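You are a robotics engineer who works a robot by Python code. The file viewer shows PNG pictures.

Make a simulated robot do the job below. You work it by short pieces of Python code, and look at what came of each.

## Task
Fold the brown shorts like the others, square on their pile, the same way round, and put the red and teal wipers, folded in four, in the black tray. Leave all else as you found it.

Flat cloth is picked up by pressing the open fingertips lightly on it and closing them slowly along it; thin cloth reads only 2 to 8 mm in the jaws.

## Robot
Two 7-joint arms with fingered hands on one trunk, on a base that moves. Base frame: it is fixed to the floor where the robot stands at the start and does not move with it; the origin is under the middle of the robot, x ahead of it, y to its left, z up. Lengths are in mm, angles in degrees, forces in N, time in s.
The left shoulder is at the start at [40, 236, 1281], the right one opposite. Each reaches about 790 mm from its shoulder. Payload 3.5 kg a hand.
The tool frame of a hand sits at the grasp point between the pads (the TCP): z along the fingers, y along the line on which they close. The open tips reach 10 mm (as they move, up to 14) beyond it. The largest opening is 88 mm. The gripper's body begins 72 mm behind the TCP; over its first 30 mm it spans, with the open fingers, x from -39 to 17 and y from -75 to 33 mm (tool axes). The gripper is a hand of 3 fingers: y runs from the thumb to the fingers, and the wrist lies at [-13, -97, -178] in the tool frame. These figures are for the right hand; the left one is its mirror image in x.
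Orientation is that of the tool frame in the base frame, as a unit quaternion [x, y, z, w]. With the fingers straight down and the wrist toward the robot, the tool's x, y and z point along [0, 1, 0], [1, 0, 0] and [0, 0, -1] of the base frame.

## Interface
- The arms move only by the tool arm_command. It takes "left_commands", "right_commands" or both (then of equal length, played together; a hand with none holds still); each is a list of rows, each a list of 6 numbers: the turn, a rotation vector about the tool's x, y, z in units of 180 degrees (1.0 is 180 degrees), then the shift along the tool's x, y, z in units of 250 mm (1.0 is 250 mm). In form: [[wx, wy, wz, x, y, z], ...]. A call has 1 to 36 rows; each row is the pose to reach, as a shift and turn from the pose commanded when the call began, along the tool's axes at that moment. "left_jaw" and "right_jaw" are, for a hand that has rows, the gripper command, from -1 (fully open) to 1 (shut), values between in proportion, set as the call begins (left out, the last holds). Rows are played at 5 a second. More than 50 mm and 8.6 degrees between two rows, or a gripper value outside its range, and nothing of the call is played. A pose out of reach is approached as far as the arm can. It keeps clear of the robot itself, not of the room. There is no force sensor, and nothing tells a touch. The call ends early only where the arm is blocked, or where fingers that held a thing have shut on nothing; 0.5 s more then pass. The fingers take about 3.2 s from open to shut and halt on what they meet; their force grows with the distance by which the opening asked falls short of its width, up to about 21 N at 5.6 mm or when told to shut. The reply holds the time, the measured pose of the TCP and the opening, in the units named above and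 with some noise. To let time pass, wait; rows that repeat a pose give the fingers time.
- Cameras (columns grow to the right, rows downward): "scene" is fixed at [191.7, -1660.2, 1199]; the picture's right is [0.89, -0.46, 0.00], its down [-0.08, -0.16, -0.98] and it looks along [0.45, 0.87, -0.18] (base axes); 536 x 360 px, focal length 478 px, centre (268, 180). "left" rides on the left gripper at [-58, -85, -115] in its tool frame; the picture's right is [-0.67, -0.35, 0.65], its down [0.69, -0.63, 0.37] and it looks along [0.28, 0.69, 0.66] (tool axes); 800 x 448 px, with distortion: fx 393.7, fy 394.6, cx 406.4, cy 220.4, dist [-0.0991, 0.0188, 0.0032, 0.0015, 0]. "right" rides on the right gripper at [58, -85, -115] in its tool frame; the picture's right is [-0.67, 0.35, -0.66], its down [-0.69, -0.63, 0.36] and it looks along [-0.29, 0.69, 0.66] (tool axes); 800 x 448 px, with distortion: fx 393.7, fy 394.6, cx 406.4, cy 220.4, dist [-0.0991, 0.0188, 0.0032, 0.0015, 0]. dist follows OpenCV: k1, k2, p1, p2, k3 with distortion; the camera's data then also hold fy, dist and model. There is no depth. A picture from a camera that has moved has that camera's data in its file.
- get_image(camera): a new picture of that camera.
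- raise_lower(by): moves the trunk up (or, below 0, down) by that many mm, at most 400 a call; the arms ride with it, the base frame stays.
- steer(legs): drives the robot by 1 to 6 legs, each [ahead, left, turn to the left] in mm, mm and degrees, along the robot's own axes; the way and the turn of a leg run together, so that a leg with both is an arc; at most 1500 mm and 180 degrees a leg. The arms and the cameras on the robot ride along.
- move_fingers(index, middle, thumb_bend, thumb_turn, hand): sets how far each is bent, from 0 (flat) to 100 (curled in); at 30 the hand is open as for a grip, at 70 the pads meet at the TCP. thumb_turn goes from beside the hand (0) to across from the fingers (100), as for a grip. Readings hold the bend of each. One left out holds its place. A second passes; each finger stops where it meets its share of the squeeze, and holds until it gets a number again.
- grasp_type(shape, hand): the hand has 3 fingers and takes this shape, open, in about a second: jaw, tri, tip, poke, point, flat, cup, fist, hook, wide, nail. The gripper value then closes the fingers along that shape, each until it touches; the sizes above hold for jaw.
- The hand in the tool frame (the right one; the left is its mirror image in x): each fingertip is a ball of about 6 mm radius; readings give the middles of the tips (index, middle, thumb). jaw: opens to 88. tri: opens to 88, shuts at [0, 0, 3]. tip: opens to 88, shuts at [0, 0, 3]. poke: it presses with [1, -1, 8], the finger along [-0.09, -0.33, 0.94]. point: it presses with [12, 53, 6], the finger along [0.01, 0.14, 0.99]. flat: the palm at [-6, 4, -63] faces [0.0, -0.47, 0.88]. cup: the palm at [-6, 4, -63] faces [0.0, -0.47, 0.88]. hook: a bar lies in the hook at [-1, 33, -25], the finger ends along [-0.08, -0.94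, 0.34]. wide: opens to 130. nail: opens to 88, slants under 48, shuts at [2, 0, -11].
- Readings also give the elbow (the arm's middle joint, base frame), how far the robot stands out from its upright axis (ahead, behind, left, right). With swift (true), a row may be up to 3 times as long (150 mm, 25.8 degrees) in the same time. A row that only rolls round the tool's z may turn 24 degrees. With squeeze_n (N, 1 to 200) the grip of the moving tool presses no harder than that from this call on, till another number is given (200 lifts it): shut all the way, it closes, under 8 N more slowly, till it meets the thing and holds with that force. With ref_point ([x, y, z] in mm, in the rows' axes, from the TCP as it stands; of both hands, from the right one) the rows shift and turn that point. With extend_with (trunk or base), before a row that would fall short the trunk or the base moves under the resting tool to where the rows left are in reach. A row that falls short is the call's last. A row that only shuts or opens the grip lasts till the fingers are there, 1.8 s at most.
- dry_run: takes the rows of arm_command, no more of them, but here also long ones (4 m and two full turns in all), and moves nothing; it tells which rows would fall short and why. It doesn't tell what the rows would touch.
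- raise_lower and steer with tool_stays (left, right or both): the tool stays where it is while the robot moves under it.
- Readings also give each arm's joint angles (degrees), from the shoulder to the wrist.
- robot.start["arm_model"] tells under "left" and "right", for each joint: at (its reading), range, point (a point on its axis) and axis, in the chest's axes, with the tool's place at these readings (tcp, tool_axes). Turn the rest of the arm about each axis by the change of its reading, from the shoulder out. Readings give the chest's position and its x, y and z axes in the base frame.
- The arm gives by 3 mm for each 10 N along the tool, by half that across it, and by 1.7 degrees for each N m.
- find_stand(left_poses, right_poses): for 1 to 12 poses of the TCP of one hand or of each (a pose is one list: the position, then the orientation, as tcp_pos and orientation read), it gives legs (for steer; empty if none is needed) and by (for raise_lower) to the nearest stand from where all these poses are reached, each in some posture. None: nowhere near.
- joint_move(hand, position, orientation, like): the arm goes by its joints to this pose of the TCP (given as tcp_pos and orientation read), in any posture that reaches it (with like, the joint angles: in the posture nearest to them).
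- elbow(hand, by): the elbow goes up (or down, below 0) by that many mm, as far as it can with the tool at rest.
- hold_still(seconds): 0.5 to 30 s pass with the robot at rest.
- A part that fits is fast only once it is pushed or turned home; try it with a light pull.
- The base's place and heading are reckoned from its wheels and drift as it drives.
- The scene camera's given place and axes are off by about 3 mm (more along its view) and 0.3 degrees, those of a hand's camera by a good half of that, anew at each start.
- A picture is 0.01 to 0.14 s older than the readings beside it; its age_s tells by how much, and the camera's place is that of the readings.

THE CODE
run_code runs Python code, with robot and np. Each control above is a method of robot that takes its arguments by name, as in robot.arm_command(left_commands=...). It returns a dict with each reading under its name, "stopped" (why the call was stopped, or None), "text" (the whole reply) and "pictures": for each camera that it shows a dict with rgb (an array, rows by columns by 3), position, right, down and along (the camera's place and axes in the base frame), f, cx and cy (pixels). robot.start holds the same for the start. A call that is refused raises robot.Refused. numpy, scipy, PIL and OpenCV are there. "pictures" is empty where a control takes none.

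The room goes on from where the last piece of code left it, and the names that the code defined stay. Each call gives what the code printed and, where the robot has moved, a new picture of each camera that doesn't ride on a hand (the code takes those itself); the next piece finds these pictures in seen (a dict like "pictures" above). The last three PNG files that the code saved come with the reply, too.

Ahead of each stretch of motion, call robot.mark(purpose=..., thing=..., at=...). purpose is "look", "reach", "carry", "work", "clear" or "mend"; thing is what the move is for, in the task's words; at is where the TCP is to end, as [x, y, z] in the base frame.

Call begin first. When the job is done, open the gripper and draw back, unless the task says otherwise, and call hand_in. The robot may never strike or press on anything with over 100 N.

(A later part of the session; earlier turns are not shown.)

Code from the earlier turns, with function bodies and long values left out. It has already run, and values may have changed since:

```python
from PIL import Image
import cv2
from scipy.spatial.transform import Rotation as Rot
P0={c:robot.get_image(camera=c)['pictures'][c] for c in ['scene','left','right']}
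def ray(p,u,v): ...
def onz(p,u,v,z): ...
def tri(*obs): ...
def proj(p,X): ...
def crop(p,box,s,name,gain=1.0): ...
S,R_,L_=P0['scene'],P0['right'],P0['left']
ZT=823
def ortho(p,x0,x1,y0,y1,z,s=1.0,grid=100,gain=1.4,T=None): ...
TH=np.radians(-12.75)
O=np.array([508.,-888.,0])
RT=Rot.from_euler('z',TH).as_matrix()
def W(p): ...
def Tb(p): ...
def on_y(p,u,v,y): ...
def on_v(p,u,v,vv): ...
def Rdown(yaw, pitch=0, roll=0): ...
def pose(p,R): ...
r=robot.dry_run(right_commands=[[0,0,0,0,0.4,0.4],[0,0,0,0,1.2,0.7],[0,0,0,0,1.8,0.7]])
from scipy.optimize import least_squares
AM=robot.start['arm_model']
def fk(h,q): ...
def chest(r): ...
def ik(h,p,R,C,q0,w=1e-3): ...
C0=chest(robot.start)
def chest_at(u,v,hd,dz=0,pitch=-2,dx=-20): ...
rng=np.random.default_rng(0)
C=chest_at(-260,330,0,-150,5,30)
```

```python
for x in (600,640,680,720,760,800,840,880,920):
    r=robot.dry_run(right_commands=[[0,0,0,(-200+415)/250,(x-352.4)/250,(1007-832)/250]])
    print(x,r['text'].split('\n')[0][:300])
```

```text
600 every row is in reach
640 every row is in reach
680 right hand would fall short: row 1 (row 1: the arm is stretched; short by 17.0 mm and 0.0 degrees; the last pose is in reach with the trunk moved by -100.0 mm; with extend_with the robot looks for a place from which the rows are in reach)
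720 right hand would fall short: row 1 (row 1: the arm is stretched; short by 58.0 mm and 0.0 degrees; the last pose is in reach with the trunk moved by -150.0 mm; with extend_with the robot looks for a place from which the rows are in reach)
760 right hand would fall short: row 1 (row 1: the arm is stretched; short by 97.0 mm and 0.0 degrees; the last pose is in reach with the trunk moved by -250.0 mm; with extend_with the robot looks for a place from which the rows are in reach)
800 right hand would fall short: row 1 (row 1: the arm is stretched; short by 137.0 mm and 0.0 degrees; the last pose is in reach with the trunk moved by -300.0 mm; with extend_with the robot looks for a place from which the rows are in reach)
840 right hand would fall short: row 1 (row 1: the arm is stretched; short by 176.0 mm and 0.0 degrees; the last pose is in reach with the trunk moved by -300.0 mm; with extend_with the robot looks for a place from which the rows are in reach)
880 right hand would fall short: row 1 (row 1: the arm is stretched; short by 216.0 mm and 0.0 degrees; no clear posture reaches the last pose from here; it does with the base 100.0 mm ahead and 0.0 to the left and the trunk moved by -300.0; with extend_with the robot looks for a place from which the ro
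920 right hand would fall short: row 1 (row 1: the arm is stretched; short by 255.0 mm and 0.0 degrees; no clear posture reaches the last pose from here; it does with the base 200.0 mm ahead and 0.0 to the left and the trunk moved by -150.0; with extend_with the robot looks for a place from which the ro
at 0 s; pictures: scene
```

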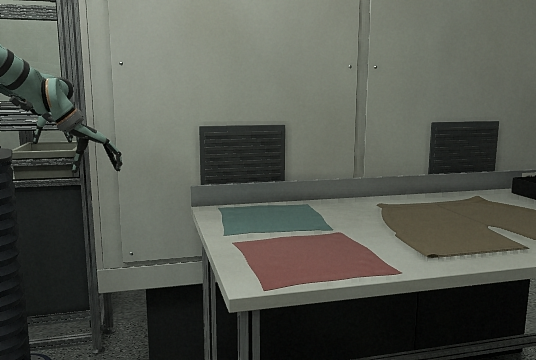

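```python
ST=robot.start
def show(r):
    global ST
    if 'left_tcp_pos' in r: ST=r
    print('stopped',r.get('stopped'),'t',r.get('clock'))
    for h in('left','right'):
        print(h,'T',Tb(r[h+'_tcp_pos']),'gap',r[h+'_finger_gap'],'elbow',Tb(r[h+'_elbow']),'q',np.array(r[h+'_joint angles']),'bend',r[h+'_bend'])
    x,y,a=r['robot x, y, heading'];print('base',Tb([x,y,0])[:2],a-np.degrees(TH),'chest',Tb(r['chest position']),'pitch',-np.degrees(np.arcsin(r['chest axes'][0][2])),r['trunk travel left (down, up)'])
def legs_to(way,r=None):
    r=r or ST
    x,y,a=r['robot x, y, heading'];p=np.array([x,y]);out=[]
    for u,v,hd in way:
        q=W([u,v,0])[:2];b=hd+np.degrees(TH);da=(b-a+180)%360-180
        d=q-p;t=np.radians(da)
        c,s=np.cos(np.radians(a)),np.sin(np.radians(a));dl=np.array([c*d[0]+s*d[1],-s*d[0]+c*d[1]])
        if abs(t)>1e-4:
            M=np.array([[np.sin(t),-(1-np.cos(t))],[1-np.cos(t),np.sin(t)]])/t;dl=np.linalg.solve(M,dl)
        out.append([float(dl[0]),float(dl[1]),float(da)]);p=q;a=b
    return out
lg=legs_to([(-680,370,12.85),(-295,195,12.85)]);print(lg)
robot.mark(purpose='reach',thing='red wiper',at=list(map(float,W([345,320,832]))))
r=robot.steer(legs=lg);print(r['text']);show(r)
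```

```text
[[-77.1267508581776, -373.51504298698603, 0.0], [336.43802999906717, -256.24100368665984, 0.0]]
clock: 5.2
left_tcp_pos: [541.6, -628.4, 1039.4]
left_orientation: [0.71, 0.705, 0.0, -0.001]
left_finger_gap: 87.8
left_shape: jaw
left_bend: [30.0, 30.0, 30.0, 97.0]
left_fingertips: [[-4.4, 49.7, 1.2], [9.5, 50.3, 2.1], [-0.4, -50.4, 1.4]]
left_joint angles: [74.0, 24.0, -78.4, 137.8, 154.4, 155.9, -129.6]
left_elbow: [591.0, -368.1, 1199.0]
right_tcp_pos: [611.1, -1050.2, 1006.6]
right_orientation: [0.709, 0.705, 0.001, -0.001]
right_finger_gap: 87.8
right_shape: jaw
right_bend: [30.0, 30.0, 30.0, 97.0]
right_fingertips: [[5.9, 49.2, 1.8], [-8.8, 49.9, 3.5], [-0.8, -50.7, 1.5]]
right_joint angles: [-28.9, 105.8, 2.4, 126.1, 57.5, -36.4, 71.0]
right_elbow: [293.0, -1166.0, 1340.0]
trunk travel left (down, up): [-343.0, 111.0]
robot x, y, heading: [259.0, -631.5, -0.4]
stands out: [420.0, 250.0, 330.0, 610.0]
chest position: [243.4, -635.2, 1268.1]
chest axes: [[0.9993, -0.0059, -0.0368], [0.006, 1.0, 0.0021], [0.0368, -0.0024, 0.9993]]
stopped None t 5.2
left T [ -24.5  260.6 1039.4] gap 87.8 elbow [ -33.8  525.4 1199. ] q [  74.    24.   -78.4  137.8  154.4  155.9 -129.6] bend [30.0, 30.0, 30.0, 97.0]
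right T [ 136.4 -135.4 1006.6] gap 87.8 elbow [-148.3 -318.6 1340. ] q [-28.9 105.8   2.4 126.1  57.5 -36.4  71. ] bend [30.0, 30.0, 30.0, 97.0]
base [-299.5  195.2] 12.35 chest [-313.9  188.2 1268.1] pitch 2.1089608753823277 [-343.0, 111.0]
at 5 s; pictures: scene
```

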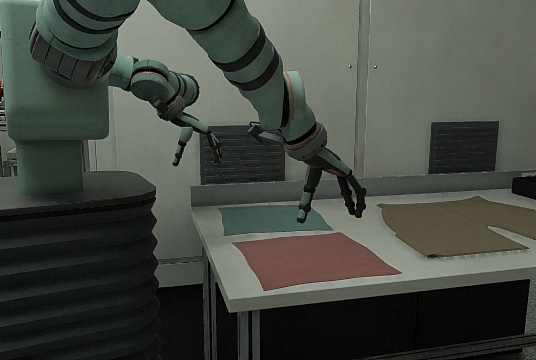

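```python
def snap(cams=('left','right','scene')):
    return {c:robot.get_image(camera=c)['pictures'][c] for c in cams}
P1=snap()
im=Image.fromarray(np.vstack([P1['left']['rgb'],P1['right']['rgb']]));im.save('a.png')
a=ortho(P1['left'],-100,700,-100,850,ZT+1,1,T=W);b=ortho(P1['right'],-100,700,-100,850,ZT+1,1,T=W)
def hcat(*ims):
    o=Image.new('RGB',(sum(i.width for i in ims),max(i.height for i in ims)));x=0
    for i in ims:o.paste(i,(x,0));x+=i.width
    return o
def vcat(*ims):
    o=Image.new('RGB',(max(i.width for i in ims),sum(i.height for i in ims)));y=0
    for i in ims:o.paste(i,(0,y));y+=i.height
    return o
hcat(a,b).save('b.png')
```

```text
at 5 s; pictures: a.png, b.png
```

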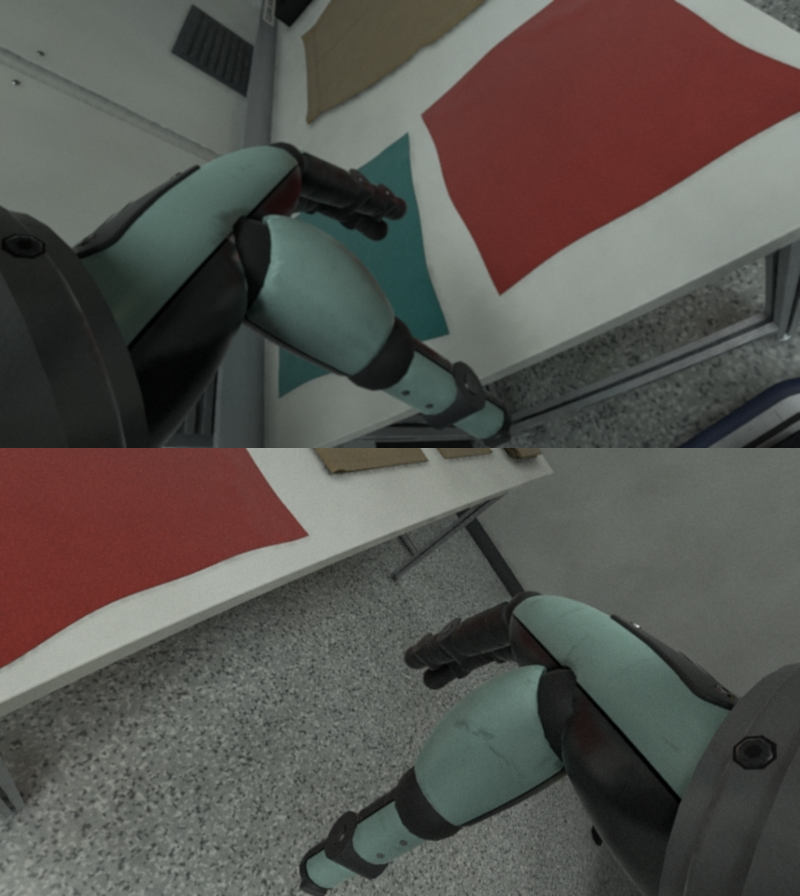

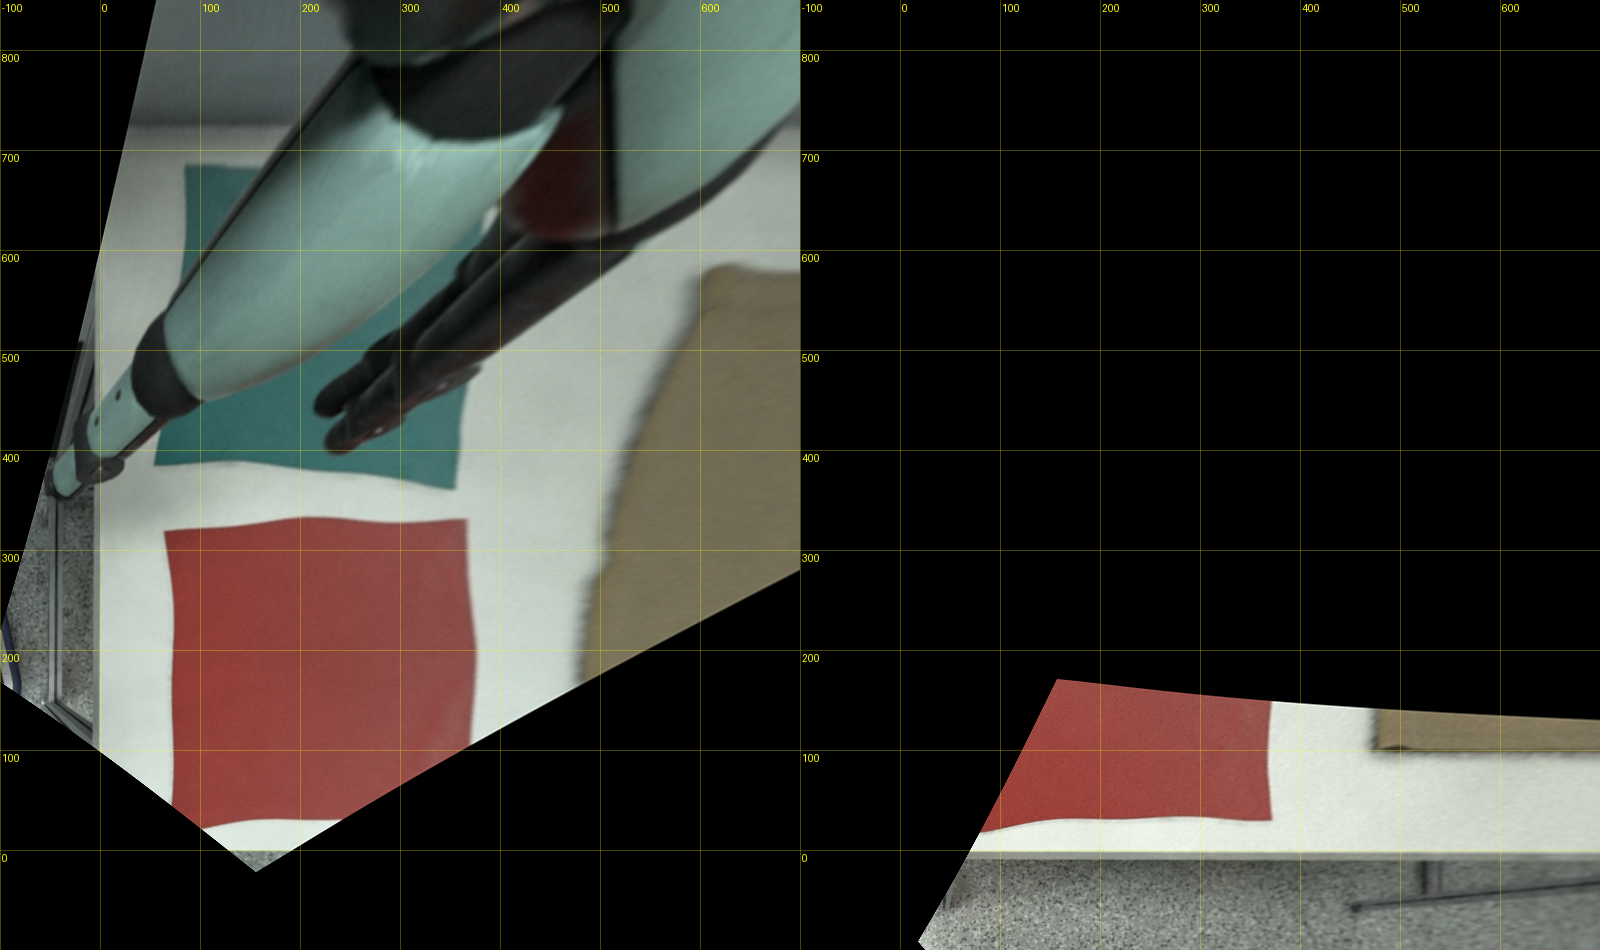

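```python
C=chest(ST)
qL=np.array(ST['left_joint angles'])
for q0 in ([50,55,-40,90,65,-60,55],[30,70,-20,90,60,-50,60],[70,45,-60,90,70,-55,50]):
    q,e,pts=ik('left',W([290,310,1000]),Rdown(0),C,np.array(q0,float));print(q,e,Tb(pts[3]))
for s in np.linspace(0,1,9):
    a,b,pts=fk('left',qL+(q-qL)*s);print(Tb(C[1]@a+C[0]),Tb(C[1]@pts[3]+C[0]))
crop(P1['right'],(400,200,800,448),3,'a.png',1.8)
print(Tb(onz(P1['right'],475,520-448,0)),Tb(onz(P1['right'],522,592-448,0)),Tb(onz(P1['right'],465,520-448,0)),Tb(onz(P1['right'],510,595-448,0)),Tb(onz(P1['right'],597,835-448,0)),Tb(onz(P1['right'],394,578-448,0)),Tb(onz(P1['right'],540,455-448,ZT)))
```

```text
[ 82.5  22.7 -81.8  66.1  72.3 -64.8  78.1] 0.0017757647764708923 [ -18.   507.5 1239.5]
[ 76.5  21.2 -71.1  66.   67.3 -71.3  75.2] 0.0028795118020941636 [ -23.9  508.  1210.8]
[ 74.8  20.5 -68.   66.   65.8 -73.1  74.2] 1.6143599110856602e-05 [ -25.8  507.  1202.7]
[ -26.1  261.5 1041.1] [ -32.3  524.9 1198.8]
[  89.4  200.5 1110.2] [ -31.4  522.6 1199.2]
[ 148.1  153.  1201.1] [ -30.5  520.4 1199.7]
[ 154.4  109.8 1262.7] [ -29.7  518.1 1200.2]
[ 142.1   72.3 1263.4] [ -28.9  515.9 1200.7]
[ 147.3   57.7 1205. ] [ -28.1  513.6 1201.2]
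[ 184.4   88.5 1116.7] [ -27.3  511.4 1201.7]
[ 241.1  176.  1037.5] [ -26.6  509.2 1202.2]
[ 290.  310. 1000.] [ -25.8  507.  1202.7]
[2831.2  124.9    0. ] [2813.6 -496.4    0. ] [2683.8  155.4    0. ] [2606.8 -442.7    0. ] [ 1809.7 -1840.      0. ] [1603.7   49.7    0. ] [1627.7   70.4  823. ]
at 5 s; pictures: a.png
```

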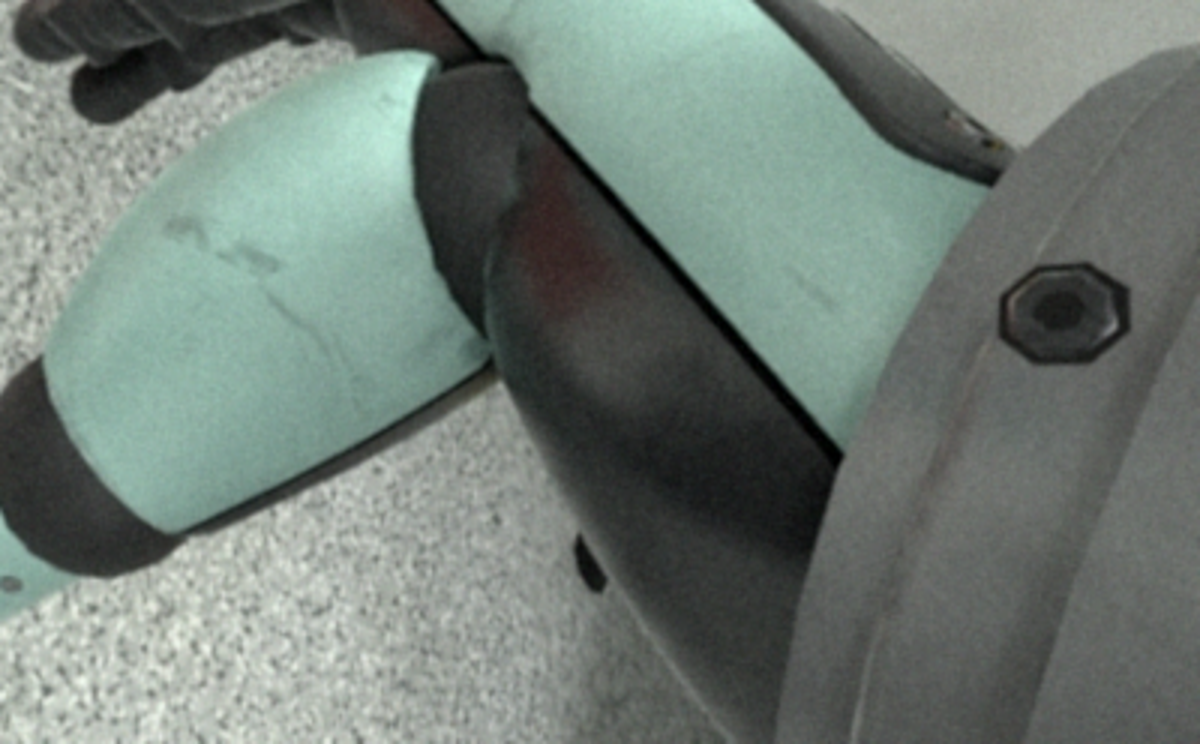

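```python
def mark(purpose,thing,p): robot.mark(purpose=purpose,thing=thing,at=list(map(float,W(p))))
mark('reach','red wiper',[340,312,832])
ps=pose([285,310,985],Rdown(0))
r=robot.joint_move(hand='left',position=ps[:3],orientation=ps[3:],like=[82,23,-82,66,72,-65,78]);show(r)
if not r['stopped']:
    r=robot.raise_lower(by=-250,tool_stays='both');show(r);print(r['text'])
P2=snap()
vcat(Image.fromarray(P2['left']['rgb']),Image.fromarray(P2['right']['rgb'])).save('a.png')
```

```text
stopped None t 9.2
left T [286.7 309.5 983. ] gap 87.8 elbow [ -22.   509.7 1225. ] q [ 79.7  22.3 -80.1  66.8  69.  -65.6  79.1] bend [30.0, 30.0, 30.0, 97.0]
right T [ 135.7 -134.9 1006.7] gap 87.8 elbow [-149.3 -318.8 1340. ] q [-29.7 105.9   3.1 126.1  57.3 -36.3  71.1] bend [30.0, 30.0, 30.0, 97.0]
base [-299.6  195.3] 12.35 chest [-314.2  188.9 1267.8] pitch 2.1089608753823277 [-343.0, 111.0]
stopped None t 13.6
left T [285.8 309.5 984.9] gap 87.8 elbow [  48.1  566.6 1099. ] q [ 120.6   43.1  -66.6   92.5  105.4 -103.6   96.8] bend [30.0, 30.0, 30.0, 97.0]
right T [ 134.4 -135.3 1008.2] gap 87.8 elbow [-160.9 -317.3 1043. ] q [ -46.6   80.8  103.5  128.6  135.9 -101.5   58.3] bend [30.0, 30.0, 30.0, 97.0]
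base [-299.6  195.3] 12.35 chest [-224.9  209.1 1001. ] pitch 19.773334686297947 [-93.0, 361.0]
clock: 13.6
left_tcp_pos: [855.1, -649.2, 984.9]
left_orientation: [0.78, 0.625, 0.001, 0.0]
left_finger_gap: 87.8
left_shape: jaw
left_bend: [30.0, 30.0, 30.0, 97.0]
left_fingertips: [[-4.4, 49.7, 1.2], [9.5, 50.3, 2.1], [-0.4, -50.4, 1.4]]
left_joint angles: [120.6, 43.1, -66.6, 92.5, 105.4, -103.6, 96.8]
left_elbow: [680.0, -346.0, 1099.0]
right_tcp_pos: [609.2, -1049.6, 1008.2]
right_orientation: [0.71, 0.704, 0.002, -0.001]
right_finger_gap: 87.8
right_shape: jaw
right_bend: [30.0, 30.0, 30.0, 97.0]
right_fingertips: [[5.9, 49.2, 1.8], [-8.8, 49.9, 3.5], [-0.8, -50.7, 1.5]]
right_joint angles: [-46.6, 80.8, 103.5, 128.6, 135.9, -101.5, 58.3]
right_elbow: [281.0, -1162.0, 1043.0]
trunk travel left (down, up): [-93.0, 361.0]
robot x, y, heading: [258.9, -631.4, -0.4]
stands out: [660.0, 250.0, 350.0, 600.0]
chest position: [334.8, -634.4, 1001.0]
chest axes: [[0.941, -0.0052, -0.3383], [0.0061, 1.0, 0.0014], [0.3383, -0.0034, 0.941]]
at 14 s; pictures: scene, a.png
```

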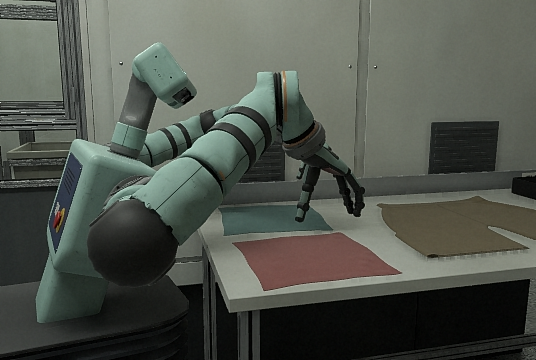

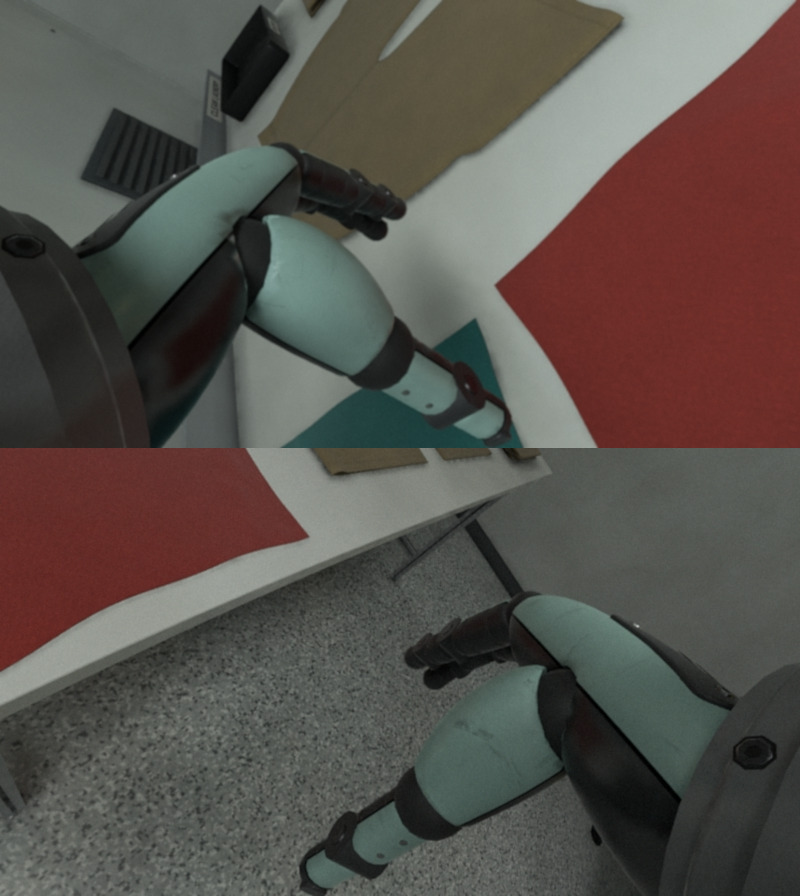

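```python
def chroma(rgb,kind):
    a=cv2.GaussianBlur(rgb.astype(np.float32),(0,0),0.8)+1;r,g,b=a[...,0],a[...,1],a[...,2]
    if kind=='red': return (r-g)/(r+g)
    if kind=='teal': return (g+b-2*r)/(g+b+2*r)
    if kind=='brown': return (r-b)/(r+b)
def corner(p,uv,rad=14):
    # subpixel corner of a dark cloth on the bright table: two line fits on the half-level contour
    g=p['rgb'][...,0 if False else 1].astype(np.float32) if True else None
    g=p['rgb'].astype(np.float32).mean(2)
    u,v=map(int,uv);x0,y0=max(u-rad,0),max(v-rad,0);w=g[y0:v+rad+1,x0:u+rad+1]
    s=8;w=cv2.resize(w,None,fx=s,fy=s,interpolation=cv2.INTER_CUBIC)
    th=(np.percentile(w,8)+np.percentile(w,80))/2
    cs,_=cv2.findContours((w<th).astype(np.uint8),cv2.RETR_LIST,cv2.CHAIN_APPROX_NONE)
    c0=np.array([u,v],float)
    cs=[(c[:,0]+.5)/s-.5+[x0,y0] for c in cs if len(c)>30]
    c=min(cs,key=lambda c:np.linalg.norm(c-c0,axis=1).min())
    i=np.linalg.norm(c-c0,axis=1).argmin();c=np.roll(c,-i,0)
    L=[]
    for seg in (c[3*s:int((rad-4)*s)],c[-int((rad-4)*s):-3*s]):
        m=seg.mean(0);d=np.linalg.svd(seg-m)[2][0];L.append((m,d))
    t=np.linalg.solve(np.array([L[0][1],-L[1][1]]).T,L[1][0]-L[0][0]);return L[0][0]+t[0]*L[0][1]
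a=corner(P1['left'],(421,115));b=corner(P2['left'],(495,286));print(a,b)
X,e=tri((P1['left'],*a),(P2['left'],*b));print(Tb(X),e)
a=corner(P1['left'],(409,132),11);b=corner(P2['left'],(475,318));print(a,b)
X,e=tri((P1['left'],*a),(P2['left'],*b));print(Tb(X),e)
a=corner(P2['right'],(309,88));print(a,Tb(onz(P2['right'],*a,824)))
a=corner(P1['left'],(500,295));print(a,Tb(onz(P1['left'],*a,824)))
a=corner(P1['left'],(449,335));print(a,Tb(onz(P1['left'],*a,824)))
a=corner(P1['left'],(279,397));print(a,Tb(onz(P1['left'],*a,824)))
crop(P2['left'],(180,0,340,160),6,'a.png',1.8)
```

```text
[419.9 114.6] [494.  284.7]
[364.7 331.1 825.4] [0.5330023124255792, 0.5330023124257788]
[408.  131.3] [475.1 317.2]
[354.2 359.3 824.3] [0.14996081155309118, 0.14996081155314075]
[309.6  88.6] [372.7  28.2 824. ]
[499.3 295.5] [ 63.2 319.4 824. ]
[449.2 333.7] [ 52.9 384.6 824. ]
[278.3 398.4] [ 83.5 686.  824. ]
at 14 s; pictures: a.png
```

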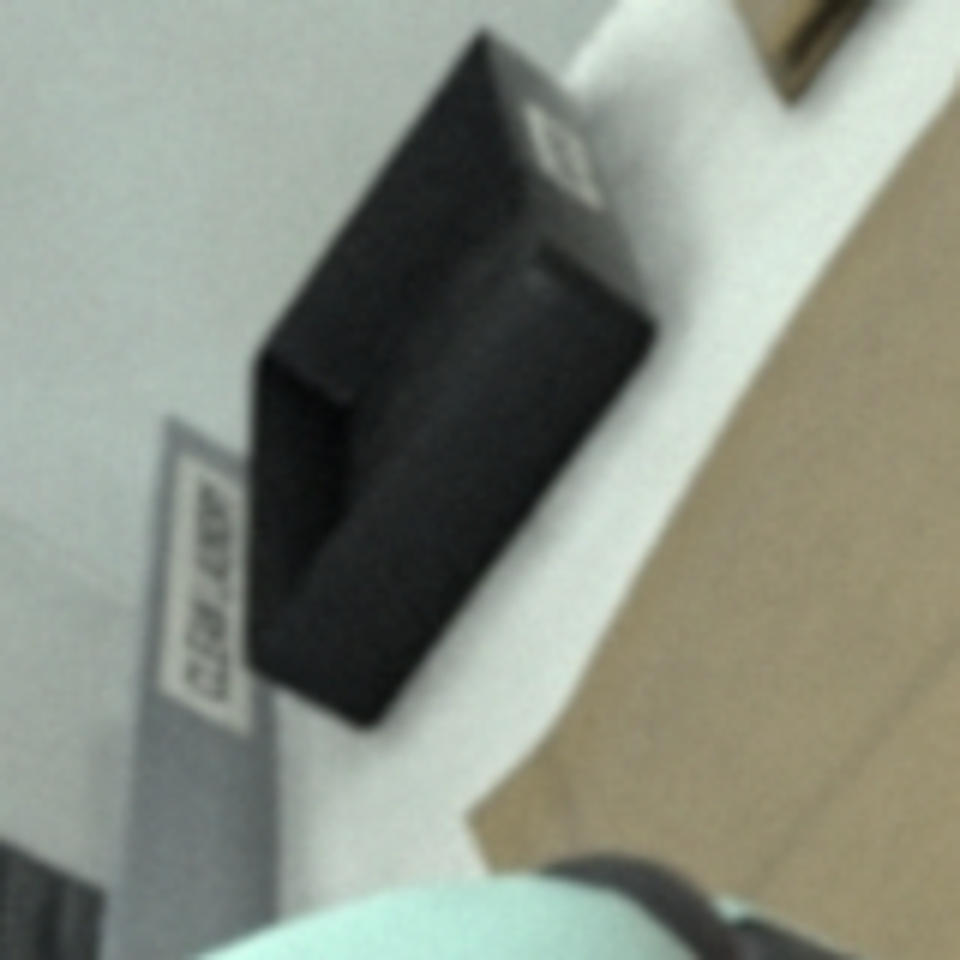

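```python
from scipy.spatial.transform import Slerp
from scipy.interpolate import PchipInterpolator, CubicSpline
CMD={}
def sync(r=None,hands=('left','right')):
    r=r or ST
    for h in hands: CMD[h]=(np.array(r[h+'_tcp_pos'],float),Rot.from_quat(r[h+'_orientation']).as_matrix())
sync()
def rows_of(h,poses):
    p0,R0=CMD[h];out=[]
    for p,R in poses:
        out.append([float(x) for x in np.r_[Rot.from_matrix(R0.T@R).as_rotvec()/np.pi,R0.T@(p-p0)/250]])
    return out
def path(h,way,n=None,vmax=38,wmax=7,ease=True,start=None):
    """way: list of (table point, R); smooth path from the commanded pose through them"""
    p0,R0=start or CMD[h]
    ps=np.array([p0]+[W(p) for p,R in way]);Rs=Rot.from_matrix(np.array([R0]+[R for p,R in way]))
    d=np.array([max(np.linalg.norm(ps[i+1]-ps[i])/vmax,np.degrees((Rs[i].inv()*Rs[i+1]).magnitude())/wmax,1e-3) for i in range(len(way))])
    s=np.r_[0,np.cumsum(d)];tot=s[-1];s/=tot
    if n is None: return int(np.ceil(tot*(1.3 if ease else 1.05)))+(1 if ease else 0)
    t=np.arange(1,n+1)/n
    if ease: t=0.5*t+0.5*(0.5-0.5*np.cos(np.pi*t))
    t=np.clip(t,0,1)
    P=PchipInterpolator(s,ps)(t);Q=Slerp(s,Rs)(t).as_matrix()
    return list(zip(P,Q))
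def play(poses,jaw=None,dry=False,quiet=False,**kw):
    a={}
    for h,ps in poses.items():
        a[h+'_commands']=rows_of(h,ps)
        if jaw and h in jaw and not dry: a[h+'_jaw']=float(jaw[h])
    if dry:
        r=robot.dry_run(**a);t=[l for l in r['text'].split('\n') if 'fingertips' not in l];print(t);return 'fall short' not in r['text']
    r=robot.arm_command(**a,**kw)
    global ST;ST=r
    for h,ps in poses.items(): CMD[h]=ps[-1]
    if r['stopped']: print('STOPPED',r['text'][:600]);sync(r,poses.keys())
    if not quiet:
        show(r)
        for h in poses: print(h,'err',Tb(r[h+'_tcp_pos'])-Tb(poses[h][-1][0]),'tips',r[h+'_fingertips'])
    return r
def go(ways,jaw=None,n=None,dry=False,hold=0,vmax=38,wmax=7,ease=True,**kw):
    if n is None: n=max(path(h,w,None,vmax,wmax,ease) for h,w in ways.items())
    poses={h:path(h,w,n,vmax,wmax,ease) for h,w in ways.items()}
    for h in poses: poses[h]+= [poses[h][-1]]*hold
    return play(poses,jaw,dry,**kw)
def J(gap): return 1-2*gap/88
def pics(P,name='a.png',g=1.3):
    f=lambda c:Image.fromarray(np.clip(P[c]['rgb']*g,0,255).astype(np.uint8))
    vcat(f('left'),f('right')).save(name)
Y=1.5
gL=np.array([365-33,331-17]);gR=np.array([372.5-33,28+17])
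ways={'left':[([*(gL-[8,0]),890],Rdown(Y)),([*gL,850],Rdown(Y))],'right':[([310,15,905],Rdown(Y)),([*gR,850],Rdown(Y))]}
ok=go(ways,dry=True)
# the end of the fold, too
play({'left':[(W([*gL,835]),Rdown(Y)),(W([200,310,960]),Rdown(Y,10)),(W([85,304,840]),Rdown(Y,25))],'right':[(W([*gR,835]),Rdown(Y)),(W([200,40,960]),Rdown(Y,10)),(W([90,35,840]),Rdown(Y,25))]},dry=True)
if ok:
    r=go(ways,jaw={'left':J(44),'right':J(44)})
    P3=snap();pics(P3)
```

```text
['every row is in reach']
['left hand would fall short: row 3 (row 3: joint 4 at its end (1 is at the shoulder); short by 65.0 mm and 6.0 degrees; the last pose is in reach with the trunk moved by 50.0 mm; with extend_with the robot looks for a place from which the rows are in reach)', 'right hand would fall short: row 3 (row 3: joint 4 at its end (1 is at the shoulder); short by 147.0 mm and 13.0 degrees; the last pose is in reach with the trunk moved by 150.0 mm; with extend_with the robot looks for a place from which the rows are in reach)']
stopped None t 17.3
left T [330.6 314.1 849.6] gap 42.9 elbow [  66.   560.4 1016. ] q [106.5  37.1 -70.5  87.7  85.3 -91.   92.4] bend [50.0, 50.0, 50.0, 100.0]
right T [339.4  45.7 850.8] gap 43.2 elbow [  70.  -187.2 1115.1] q [-48.9 135.   66.2 107.2  90.  -64.9  91.5] bend [50.0, 50.0, 50.0, 100.0]
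base [-299.6  195.3] 12.35 chest [-223.2  210.   999.9] pitch 19.943906182733496 [-93.0, 361.0]
left err [-1.4  0.1 -0.4] tips [[-4.9, 28.4, 2.4], [9.0, 28.1, 3.6], [0.3, -28.2, 2.6]]
right err [-0.1  0.7  0.8] tips [[4.0, 27.5, 3.1], [-9.3, 27.3, 3.3], [-0.5, -28.9, 3.1]]
at 17 s; pictures: scene, a.png
```

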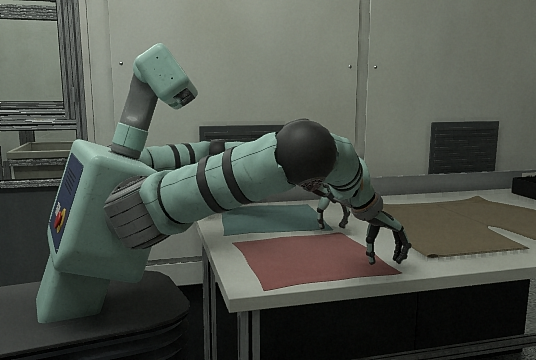

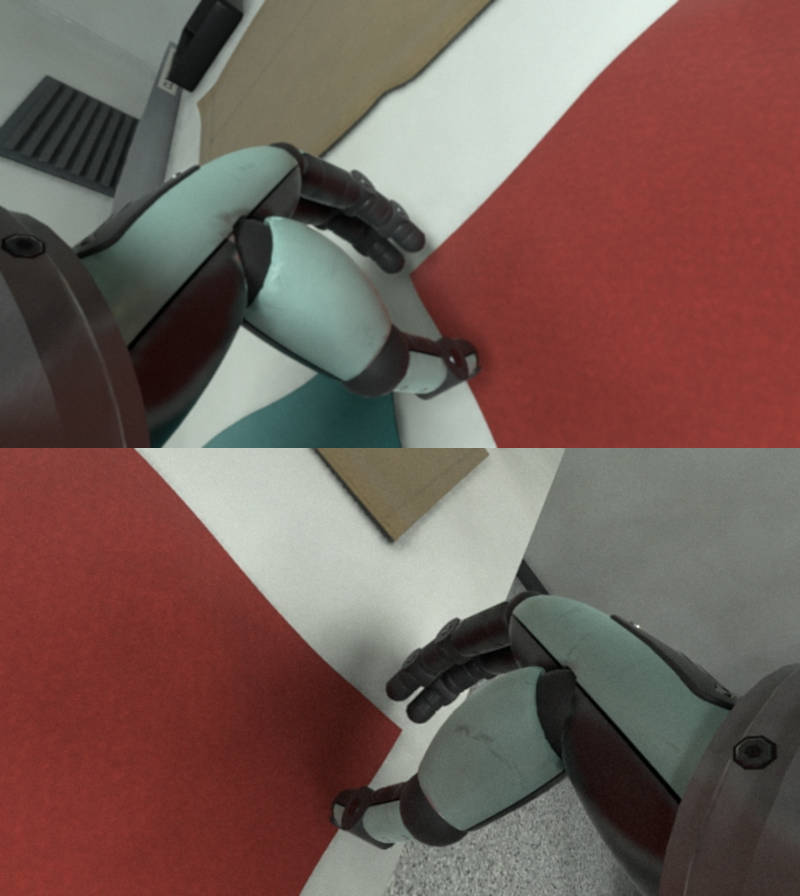

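```python
for dz,pit,dx in [(-100,-2,-15),(-130,-2,-15),(-130,5,15),(-160,8,28)]:
    C=chest_at(-299.6,195.3,12.35,dz,pit,dx);print(dz,pit)
    for h,tg in (('left',[([*gL,833],Rdown(Y)),([85,304,840],Rdown(Y,20)),([150,304,950],Rdown(Y,12))]),('right',[([*gR,833],Rdown(Y)),([90,35,840],Rdown(Y,20)),([150,35,950],Rdown(Y,12)),([90,35,840],Rdown(Y,0))])):
        for p,R in tg:
            q,e,pts=ik(h,W(p),R,C,np.array(ST[h+'_joint angles']));print('  ',h,round(e,1),q,Tb(pts[3]))
a=corner(P3['left'],(410,274),12);print(Tb(onz(P3['left'],*a,825)))
b=corner(P3['right'],(402,729-448),10);print(Tb(onz(P3['right'],*b,825)))
X,e=tri((P3['right'],*b),(P2['right'],309.6,88.6));print(Tb(X),e)
X,e=tri((P3['left'],*a),(P2['left'],494,284.7),(P1['left'],419.9,114.6));print(Tb(X),e)
```

```text
-100 -2
   left 0.0 [ 74.5   3.3 -81.6  29.2  74.1 -49.3  56.1] [ -20.6  423.8 1096.5]
   left 0.0 [  58.8   32.8  -94.9  120.    30.5 -103.6  135.5] [ -80.5  587.8 1055.5]
   left 0.0 [ 77.3  37.3 -83.8 116.2  58.9 -93.8 122. ] [ -48.2  587.  1160.1]
   right 173.6 [-63.  144.   33.4 109.   52.9 -26.4 109.8] [ -27.4 -192.1 1319.2]
   right 106.2 [-63.  144.   21.2 141.   16.3 -65.4 162.7] [ -28.9 -197.  1315.8]
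   right 15.8 [-63.  144.   40.8 136.1  45.3 -66.5 144.2] [ -27.  -189.3 1321.6]
   right 76.2 [-63.  144.   27.6 138.8  35.2 -51.9 145.1] [ -28.  -194.4 1317.4]
-130 -2
   left 0.0 [ 76.7   7.8 -80.9  37.6  74.4 -54.4  61.1] [ -15.8  444.4 1083.3]
   left 0.0 [  61.1   34.3  -92.   124.1   35.9 -107.1  135.3] [ -75.9  592.1 1040.2]
   left 0.0 [ 81.3  38.9 -82.4 117.6  64.1 -94.7 121.8] [ -47.7  588.4 1153.7]
   right 153.8 [-63.  144.   35.8 107.7  59.  -27.7 104.6] [ -27.2 -191.2 1289.9]
   right 86.1 [-63.  144.   24.3 141.   20.3 -66.8 160.9] [ -28.4 -195.7 1286.5]
   right 0.0 [-63.  142.9  46.4 136.3  52.8 -70.3 140.4] [ -29.7 -192.  1292.7]
   right 53.3 [-63.  144.   31.4 139.6  41.  -55.4 143.3] [ -27.6 -192.8 1288.6]
-130 5
   left 0.0 [ 82.4  17.7 -81.5  56.5  69.  -61.3  75.7] [  13.   491.8 1082.9]
   left 0.0 [  63.    35.   -89.5  129.4   37.3 -116.4  137.5] [ -54.9  597.  1013.2]
   left 0.0 [  87.1   40.9  -80.9  124.2   67.1 -102.7  128.2] [ -16.5  595.3 1145.5]
   right 106.9 [-63.  144.   41.  105.7  58.3 -31.6 106.5] [  19.2 -179.1 1266.3]
   right 76.7 [-63.  144.   26.2 141.   19.4 -73.6 164.8] [  17.4 -184.9 1262. ]
   right 9.1 [-63.  135.   54.5 141.   55.9 -77.8 137.4] [  -7.2 -213.4 1266.1]
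   right 30.6 [-63.  144.   35.2 141.   41.2 -63.2 148. ] [  18.7 -181.3 1264.5]
-160 8
   left 0.0 [ 86.8  22.8 -79.3  65.6  70.5 -68.   80.6] [  26.   513.4 1066.2]
   left 0.0 [  66.5   35.6  -85.4  135.1   45.4 -125.4  140.2] [-37.8 598.2 985.5]
   left 0.0 [  94.1   43.1  -78.6  127.6   74.4 -106.5  130.9] [  -3.2  597.7 1137.4]
   right 68.7 [-63.  144.   46.7 103.7  64.7 -36.3 102.1] [  38.6 -172.9 1226.7]
   right 72.7 [-63.  144.   31.  141.   24.3 -78.2 164. ] [  37.  -178.9 1221.8]
   right 24.2 [-63.  128.7  66.3 141.   67.1 -80.7 127.4] [  -9.8 -230.9 1227.4]
   right 27.2 [-63.  144.   42.8 141.   50.4 -69.4 145.8] [  38.3 -174.3 1225.4]
[365.6 330.9 825. ]
[369.6  30.1 825. ]
[372.4  28.6 823. ] [0.948798824058286, 0.9487988240582842]
[365.3 331.2 824.9] [0.4388692002194946, 0.485774682066197, 0.7284928640134976]
at 17 s; pictures: none, as the robot has not moved
```

```python
def manifold(h,p,R,C,n=40):
    lo,hi=np.array(AM[h]['range']).T;sols=[]
    for k in range(n):
        q,e,pts=ik(h,W(p),R,C,rng.uniform(lo,hi))
        if e<1 and q[5]<20 and abs(q[4]-70)<95: sols.append((Tb(pts[3]),q))
    for e,q in sorted(sols,key=lambda s:s[0][2]): print('   ',e,q)
C=chest_at(-299.6,195.3,12.35,-120,0,-8)
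for p,R in [([*gR,833],Rdown(Y)),([90,35,840],Rdown(Y,15))]:
    print(p);manifold('right',p,R,C,60)
```

```text
[np.float64(339.5), np.float64(45.0), 833]
    [-22.  -25.7 914.6] [ 32.    9.8   8.   83.3  29.1 -94.4  38.6]
    [-28.6  90.9 939.9] [ 42.9 -13.6  42.6  84.    3.4 -87.7   8.5]
    [-28.   98.3 944.5] [ 44.3 -15.   45.5  84.    1.5 -86.7   6.3]
    [-27.2 105.8 949.8] [ 45.9 -16.3  48.6  84.1  -0.4 -85.7   3.9]
    [   5.6 -124.6  962.1] [ 34.7  34.1 -21.6  83.5  48.4 -87.5  61.7]
    [-23.7 127.9 968.8] [ 51.6 -20.   59.2  84.4  -6.5 -81.8  -3.7]
    [  12.6 -138.8  978.4] [ 36.7  38.5 -27.9  83.6  51.3 -84.8  65.5]
    [  27.8 -160.5 1017.2] [ 42.7  46.7 -42.3  84.   56.4 -78.1  72.8]
    [  29.7 -162.4 1022.5] [ 43.6  47.7 -44.2  84.   56.9 -77.1  73.7]
    [  31.4 -163.9 1027.2] [ 44.5  48.5 -45.9  84.1  57.4 -76.3  74.4]
    [  32.2 -164.6 1029.3] [ 44.9  48.8 -46.7  84.1  57.6 -75.9  74.8]
    [  51.9 -170.8 1086.9] [ 57.4  55.8 -69.   84.6  61.8 -65.1  83.3]
    [  73.8 -148.7 1159.4] [  77.5   57.3 -101.2   84.7   64.1  -49.4   94.3]
    [  81.6 -127.4 1189.2] [  86.5   54.7 -116.    84.5   63.9  -41.6  100.2]
    [  90.3  -73.9 1231. ] [  99.3   45.7 -139.9   83.9   59.4  -27.1  115. ]
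    [  91.   -62.1 1236.7] [ 101.1   43.4 -144.    83.8   57.3  -24.4  119.1]
    [  91.   -62.1 1236.7] [ 101.1   43.4 -144.    83.8   57.3  -24.4  119.1]
[90, 35, 840]
at 17 s; pictures: none, as the robot has not moved
```

```python
C=chest(ST)
Yt=-4
for h,p,R in [('left',[350,652,833],Rdown(Yt)),('left',[100,668,840],Rdown(Yt,15)),('right',[322,379,833],Rdown(Yt)),('right',[75,400,840],Rdown(Yt,15))]:
    print(h,p);manifold(h,p,R,C,36)
# teal far-left corner from the first right-hand picture
a=corner(P0['right'],(431,10),9);print(a,Tb(onz(P0['right'],*a,825)))
a=corner(P0['right'],(318,8),8);print(a,Tb(onz(P0['right'],*a,825)))
```

```text
left [350, 652, 833]
    [ 38.  552.7 863.4] [  77.    20.1   29.2   68.4   49.2 -115.6   11.8]
    [ 21.  589.6 864.3] [  73.7   28.5   15.7   68.2   60.9 -111.3   18.7]
    [ 67.4 487.6 893.1] [  88.     7.4   56.2   69.    21.9 -114.4   -6.9]
    [-24.7 683.5 943.2] [ 78.5  57.6 -33.9  68.5  90.5 -81.4  27.5]
    [ 88.4 439.1 977.7] [108.6   1.7  94.5  69.4 -17.5 -97.3 -34.9]
    [-31.6 695.5 995.2] [ 89.7  65.9 -59.7  69.1 100.9 -66.4  26. ]
    [ -31.9  695.8 1002.3] [ 91.6  66.6 -63.5  69.2 102.4 -64.4  25.6]
    [ -32.   695.3 1017.3] [ 95.9  67.9 -71.7  69.3 105.5 -60.3  24.5]
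left [100, 668, 840]
    [-139.2  596.7  734.5] [  37.1   23.8   45.   129.9  103.7 -142.8   39.2]
    [-252.2  688.8  794.8] [ 17.1  48.8  33.7 128.9  93.7 -99.2  32.3]
    [-256.6  692.4  799.9] [ 16.1  50.1  33.4 128.8  93.4 -97.3  32.2]
    [-263.   697.7  807.7] [ 14.7  52.   32.9 128.7  93.  -94.5  32. ]
    [-317.   743.1  940.9] [ -7.8  78.1  32.6 127.4  87.5 -57.3  31.7]
    [-320.2  746.1  991.9] [-20.1  86.6  37.8 126.7  85.  -45.2  32.7]
    [  89.4  434.1 1010.4] [ 116.1    2.9  112.   131.    21.  -152.7  -53.7]
    [  89.3  434.6 1016. ] [ 117.1    3.3  112.9  131.    18.5 -150.7  -56.4]
    [-285.8  716.2 1130.4] [ 62.3 125.3 -64.8 130.9  61.3 -11.   52. ]
    [-282.1  713.4 1137. ] [ 56.7 126.1 -60.1 130.8  55.8  -9.3  57.8]
    [-276.4  708.9 1146.5] [ 49.3 127.4 -54.1 130.5  43.1  -7.1  71. ]
    [-273.7  706.7 1150.6] [ 46.3 128.  -51.8 130.4  34.7  -6.3  79.7]
    [-268.8  702.7 1157.8] [ 41.5 129.3 -48.1 130.1  14.3  -5.3 100.8]
    [-265.6  700.  1162.2] [ 38.7 130.1 -46.1 130.   -1.   -5.2 116.8]
    [-249.2  686.4 1181.8] [ 27.8 134.4 -39.  129.5 125.1   8.8 -13. ]
right [322, 379, 833]
    [ 60.1 197.2 854. ] [  80.8  -17.4   -0.6   72.4   14.4 -127.3   83.2]
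    [ 76.4 182.6 854.9] [  81.2  -12.6   -7.2   72.5   24.5 -131.1   90.3]
    [ 51.2 205.1 854.9] [  80.9  -20.     3.2   72.4    8.8 -124.8   79.4]
    [131.6 132.3 884.7] [  86.9    4.3  -30.5   72.9   57.7 -136.   112.8]
    [131.8 132.  885. ] [  86.9    4.4  -30.7   72.9   57.9 -136.   112.9]
    [147.1 117.9 904.1] [  90.3    9.5  -38.8   73.1   66.4 -133.6  117.9]
    [174.6  91.5 984. ] [ 104.7   21.5  -65.7   73.8   85.1 -116.2  125. ]
    [ 168.3   96.4 1063.6] [121.   25.  -91.7  74.   97.2 -94.7 124.5]
    [ 100.3  158.5 1156. ] [ 145.9   13.6 -133.7   73.3  122.4  -57.1  112.5]
    [  75.   181.8 1164.4] [ 150.7    7.8 -144.    73.   133.5  -48.3  105.2]
right [75, 400, 840]
    [ 114.5  189.2 1070.5] [ 127.7    5.9  -85.7  105.6  126.8 -148.9 -159.9]
[429.9   9.2] [381.4 671.6 825. ]
[314.9   6.7] [ 77.6 694.8 825. ]
at 17 s; pictures: none, as the robot has not moved
```

```python
def jac(h,q):
    m=AM[h];R=np.eye(3);t=np.zeros(3);pts=[];ax=[]
    for i in range(7):
        a=np.array(m['axis'][i]);a=a/np.linalg.norm(a);p=np.array(m['point'][i])
        pts.append(R@p+t);ax.append(R@a)
        th=np.radians(q[i]-m['at'][i]);K=np.array([[0,-a[2],a[1]],[a[2],0,-a[0]],[-a[1],a[0],0]])
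        Ri=np.eye(3)+np.sin(th)*K+(1-np.cos(th))*K@K
        t=R@(p-Ri@p)+t;R=R@Ri
    p=R@np.array(m['tcp'])+t;Rt=R@np.array(m['tool_axes']).T
    pts=np.array(pts);ax=np.array(ax)
    Jm=np.vstack([np.cross(ax,p-pts).T,300*ax.T])*np.pi/180
    return p,Rt,pts,Jm
def dls(h,p,R,C,q,it=30,avoid=0.0):
    pc=C[1].T@(p-C[0]);Rc=C[1].T@R;lo,hi=np.array(AM[h]['range']).T;q=np.array(q,float)
    for k in range(it):
        a,b,pts,Jm=jac(h,q);E=Rc@b.T
        rv=cv2.Rodrigues(E)[0].ravel()
        e=np.r_[pc-a,300*rv]
        if np.linalg.norm(e)<0.3 and k>0: break
        Ji=Jm.T@np.linalg.inv(Jm@Jm.T+0.02*np.eye(6));dq=Ji@e
        if avoid and k<3:
            g=np.exp(-(q-lo)/12)-np.exp(-(hi-q)/12);dq+=avoid*(np.eye(7)-Ji@Jm)@g
        dq*=min(1,20/np.abs(dq).max());q=np.clip(q+dq,lo+1,hi-1)
    return q,np.linalg.norm(e),pts@C[1].T+C[0]
SEEDS=[[40,40,-30,90,55,-85,60],[60,55,-70,90,65,-65,80],[90,40,-70,90,80,-90,90],[110,25,-90,90,90,-95,110],[10,70,0,120,60,-70,60],[80,55,-110,120,50,-70,130],[-20,70,40,120,80,-80,50]]
def best(h,p,R,C,vmax=750):
    lo,hi=np.array(AM[h]['range']).T;b=(-99,None,None)
    for s in SEEDS:
        q,e,pts=dls(h,W(p),R,C,s)
        el=Tb(pts[3])
        if e<1 and el[2]>905 and el[1]<vmax:
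            m=np.minimum(q-lo,hi-q);m[3]=min(q[3]-20,144-q[3])*2;m[5]=min(m[5],130-abs(q[5]))
            if m.min()>b[0]: b=(m.min(),q,el)
    return b
for dz,pit,dx in [(-268,20,77),(-160,0,-8)]:
  for u in (-270,-300,-350):
    for v in (195,240):
        for hd in (-10,0,12):
            C=chest_at(u,v,hd,dz,pit,dx)
            o=[best(*a,C)[0] for a in [('left',[350,652,833],Rdown(Yt)),('left',[100,668,840],Rdown(Yt,10)),('right',[322,379,833],Rdown(Yt)),('right',[75,400,840],Rdown(Yt,10)),('right',[75,400,840],Rdown(15,5)),('right',[75,400,840],Rdown(30,5))]]
            print(dz,u,v,hd,np.round(o))
```

```text
-268 -270 195 -10 [57. 10.  5.  7. 16. 20.]
-268 -270 195 0 [ 56.  24.  28. -99.  18.  28.]
-268 -270 195 12 [ 63.  29.  31. -99.   6.  22.]
-268 -270 240 -10 [55.  7. 20.  1. 23. 28.]
-268 -270 240 0 [ 51.   7.  33. -99.  13.  27.]
-268 -270 240 12 [ 41.   6.  31. -99.   1.  17.]
-268 -300 195 -10 [ 56.  14. -99.  10.  18.  22.]
-268 -300 195 0 [58. 30. 24.  2. 23. 31.]
-268 -300 195 12 [ 62.  36.  34. -99.  11.  26.]
-268 -300 240 -10 [56. 13. 15.  6. 25. 30.]
-268 -300 240 0 [ 60.   4.  36. -99.  19.  30.]
-268 -300 240 12 [ 63. -99.  35. -99.   7.  24.]
-268 -350 195 -10 [ 59.  25. -99.  12.  19.  24.]
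-268 -350 195 0 [ 59.  43. -99.  11.  27.  36.]
-268 -350 195 12 [ 54.  34.  41. -99.  21.  31.]
-268 -350 240 -10 [ 58.  25. -99.  16.  28.  32.]
-268 -350 240 0 [64. 14. 29.  6. 26. 35.]
-268 -350 240 12 [ 60. -99.  41. -99.  18.  30.]
-160 -270 195 -10 [ 67.  31. -99.   1.  10.  15.]
-160 -270 195 0 [ 65.  44. -99.  10.  19.  24.]
-160 -270 195 12 [ 10.  67.  25. -28.  22.  34.]
-160 -270 240 -10 [ 65.  30. -99.  10.  18.  23.]
-160 -270 240 0 [71. 38.  5.  5. 26. 31.]
-160 -270 240 12 [ 43.  52.  37. -99.  17.  34.]
-160 -300 195 -10 [ 66.  35. -99.   2.  10.  15.]
-160 -300 195 0 [ 43.  50. -99.  11.  20.  25.]
-160 -300 195 12 [-99.  76. -99.   5.  28.  37.]
-160 -300 240 -10 [ 66.  35. -99.  11.  19.  24.]
-160 -300 240 0 [ 65.  48. -99.  12.  28.  33.]
-160 -300 240 12 [-99.  63.  33. -25.  23.  40.]
-160 -350 195 -10 [ 18.  43. -99.   1.  10.  15.]
-160 -350 195 0 [-99.  61. -99.  12.  21.  26.]
-160 -350 195 12 [-99.  75. -99.  15.  34.  39.]
-160 -350 240 -10 [ 49.  44. -99.  11.  19.  24.]
-160 -350 240 0 [-99.  63. -99.  21.  29.  34.]
-160 -350 240 12 [-99.  69. -99.  10.  34.  47.]
at 17 s; pictures: none, as the robot has not moved
```

```python
C=chest(ST)
qR=np.array(ST['right_joint angles'])
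qa,e,pts=dls('right',W([325,110,915]),Rdown(8),C,qR);print(qa,e,Tb(pts[3]))
for seed in ([100,20,-60,75,80,-115,120],[110,23,-75,75,90,-105,125]):
    qb,e,pts=dls('right',W([310,370,905]),Rdown(15),C,seed);print(qb,e,Tb(pts[3]))
for s in np.linspace(0,1,9):
    a,b,pts=fk('right',qa+(qb-qa)*s);print(Tb(C[1]@a+C[0]),Tb(C[1]@pts[3]+C[0]),Tb(C[1]@pts[5]+C[0]))
q=qb
for p,R in [([322,379,833],Rdown(15)),([280,383,920],Rdown(17)),([200,390,950],Rdown(20,3)),([120,396,910],Rdown(23,6)),([75,400,840],Rdown(25,8))]:
    q,e,pts=dls('right',W(p),R,C,q);print(q,e,Tb(pts[3]))
q=np.array(ST['left_joint angles'])
for p,R in [([340,450,900],Rdown(0)),([350,652,833],Rdown(Yt)),([300,655,920],Rdown(Yt)),([225,660,950],Rdown(Yt,3)),([145,665,910],Rdown(Yt,6)),([100,668,840],Rdown(Yt,8))]:
    q,e,pts=dls('left',W(p),R,C,q);print(q,e,Tb(pts[3]))
```

```text
[-42.2 140.5  70.9 105.2 101.3 -70.9  87.6] 0.10296514109129251 [  80.6 -156.9 1137.4]
[ 104.2   27.2  -53.9   82.9   87.9 -116.8  105.1] 0.0011289580863937045 [183.3  61.4 995.6]
[ 113.4   32.5  -68.7   83.3   93.1 -103.7  105. ] 0.0011535945923293062 [ 183.1   50.2 1044.9]
[324.9 110.  915. ] [  80.6 -156.9 1137.4] [ 230.8   83.9 1092.8]
[364.1 -28.3 982.4] [  26.2 -215.6 1143.7] [ 240.8  -24.5 1143.5]
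[ 366.  -139.8  993.3] [ -10.9 -263.6 1105.8] [ 237.4 -125.8 1149.6]
[ 367.8 -185.7  946.4] [ -13.7 -287.1 1040.7] [ 246.4 -185.7 1108.9]
[ 386.5 -144.9  880.3] [  21.4 -275.9  974.6] [ 280.2 -176.6 1050.2]
[407.6 -29.1 838.6] [  82.3 -227.1  933.5] [ 323.6  -92.3 1012.2]
[403.9 122.7 838.5] [ 145.5 -147.   933.6] [ 341.6   46.3 1015.8]
[365.7 265.4 867. ] [185.3 -49.1 975.6] [ 306.4  200.7 1049.9]
[310. 370. 905.] [ 183.1   50.2 1044.9] [ 219.7  332.7 1082.8]
[106.4  28.8 -71.1  80.2  82.8 -96.5 102.9] 0.0961830517557346 [ 184.    58.4 1001.4]
[ 115.2   31.2  -67.5   86.5   96.1 -107.5  108.8] 0.2343065102798483 [ 180.3   58.7 1053.4]
[ 121.9   31.6  -68.6  100.1  103.5 -114.4  123.8] 0.0009652149185907951 [ 171.5   64.4 1088.9]
[ 124.8   27.   -74.5  113.4  102.3 -116.3  141.6] 0.0009516446649114751 [ 162.3   91.  1094.9]
[ 122.6   19.1  -83.1  118.9   94.2 -117.   154.6] 0.26692142970457666 [ 155.1  126.7 1067.4]
[103.7  54.4 -64.   88.2  92.9 -86.6  72. ] 0.004953244177400314 [  22.8  640.9 1030.4]
[ 87.9  65.  -56.1  69.   99.5 -68.4  26.4] 0.009312410499174946 [-31.2 694.9 988.1]
[ 92.6  76.4 -53.9  81.5 108.2 -78.9  34.2] 0.0022633765228837243 [ -71.7  719.2 1031.7]
[ 87.5  93.2 -49.9  99.9 112.7 -74.3  37.3] 0.0013283104480726802 [-152.5  744.3 1058.5]
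[ 72.4 114.6 -50.2 118.8 110.3 -48.   30.2] 0.006940819687607711 [-250.5  736.1 1101.4]
[ 63.7 122.9 -60.8 128.5  91.1 -23.1  30.9] 0.08554360909304744 [-278.1  721.6 1123.5]
at 17 s; pictures: none, as the robot has not moved
```

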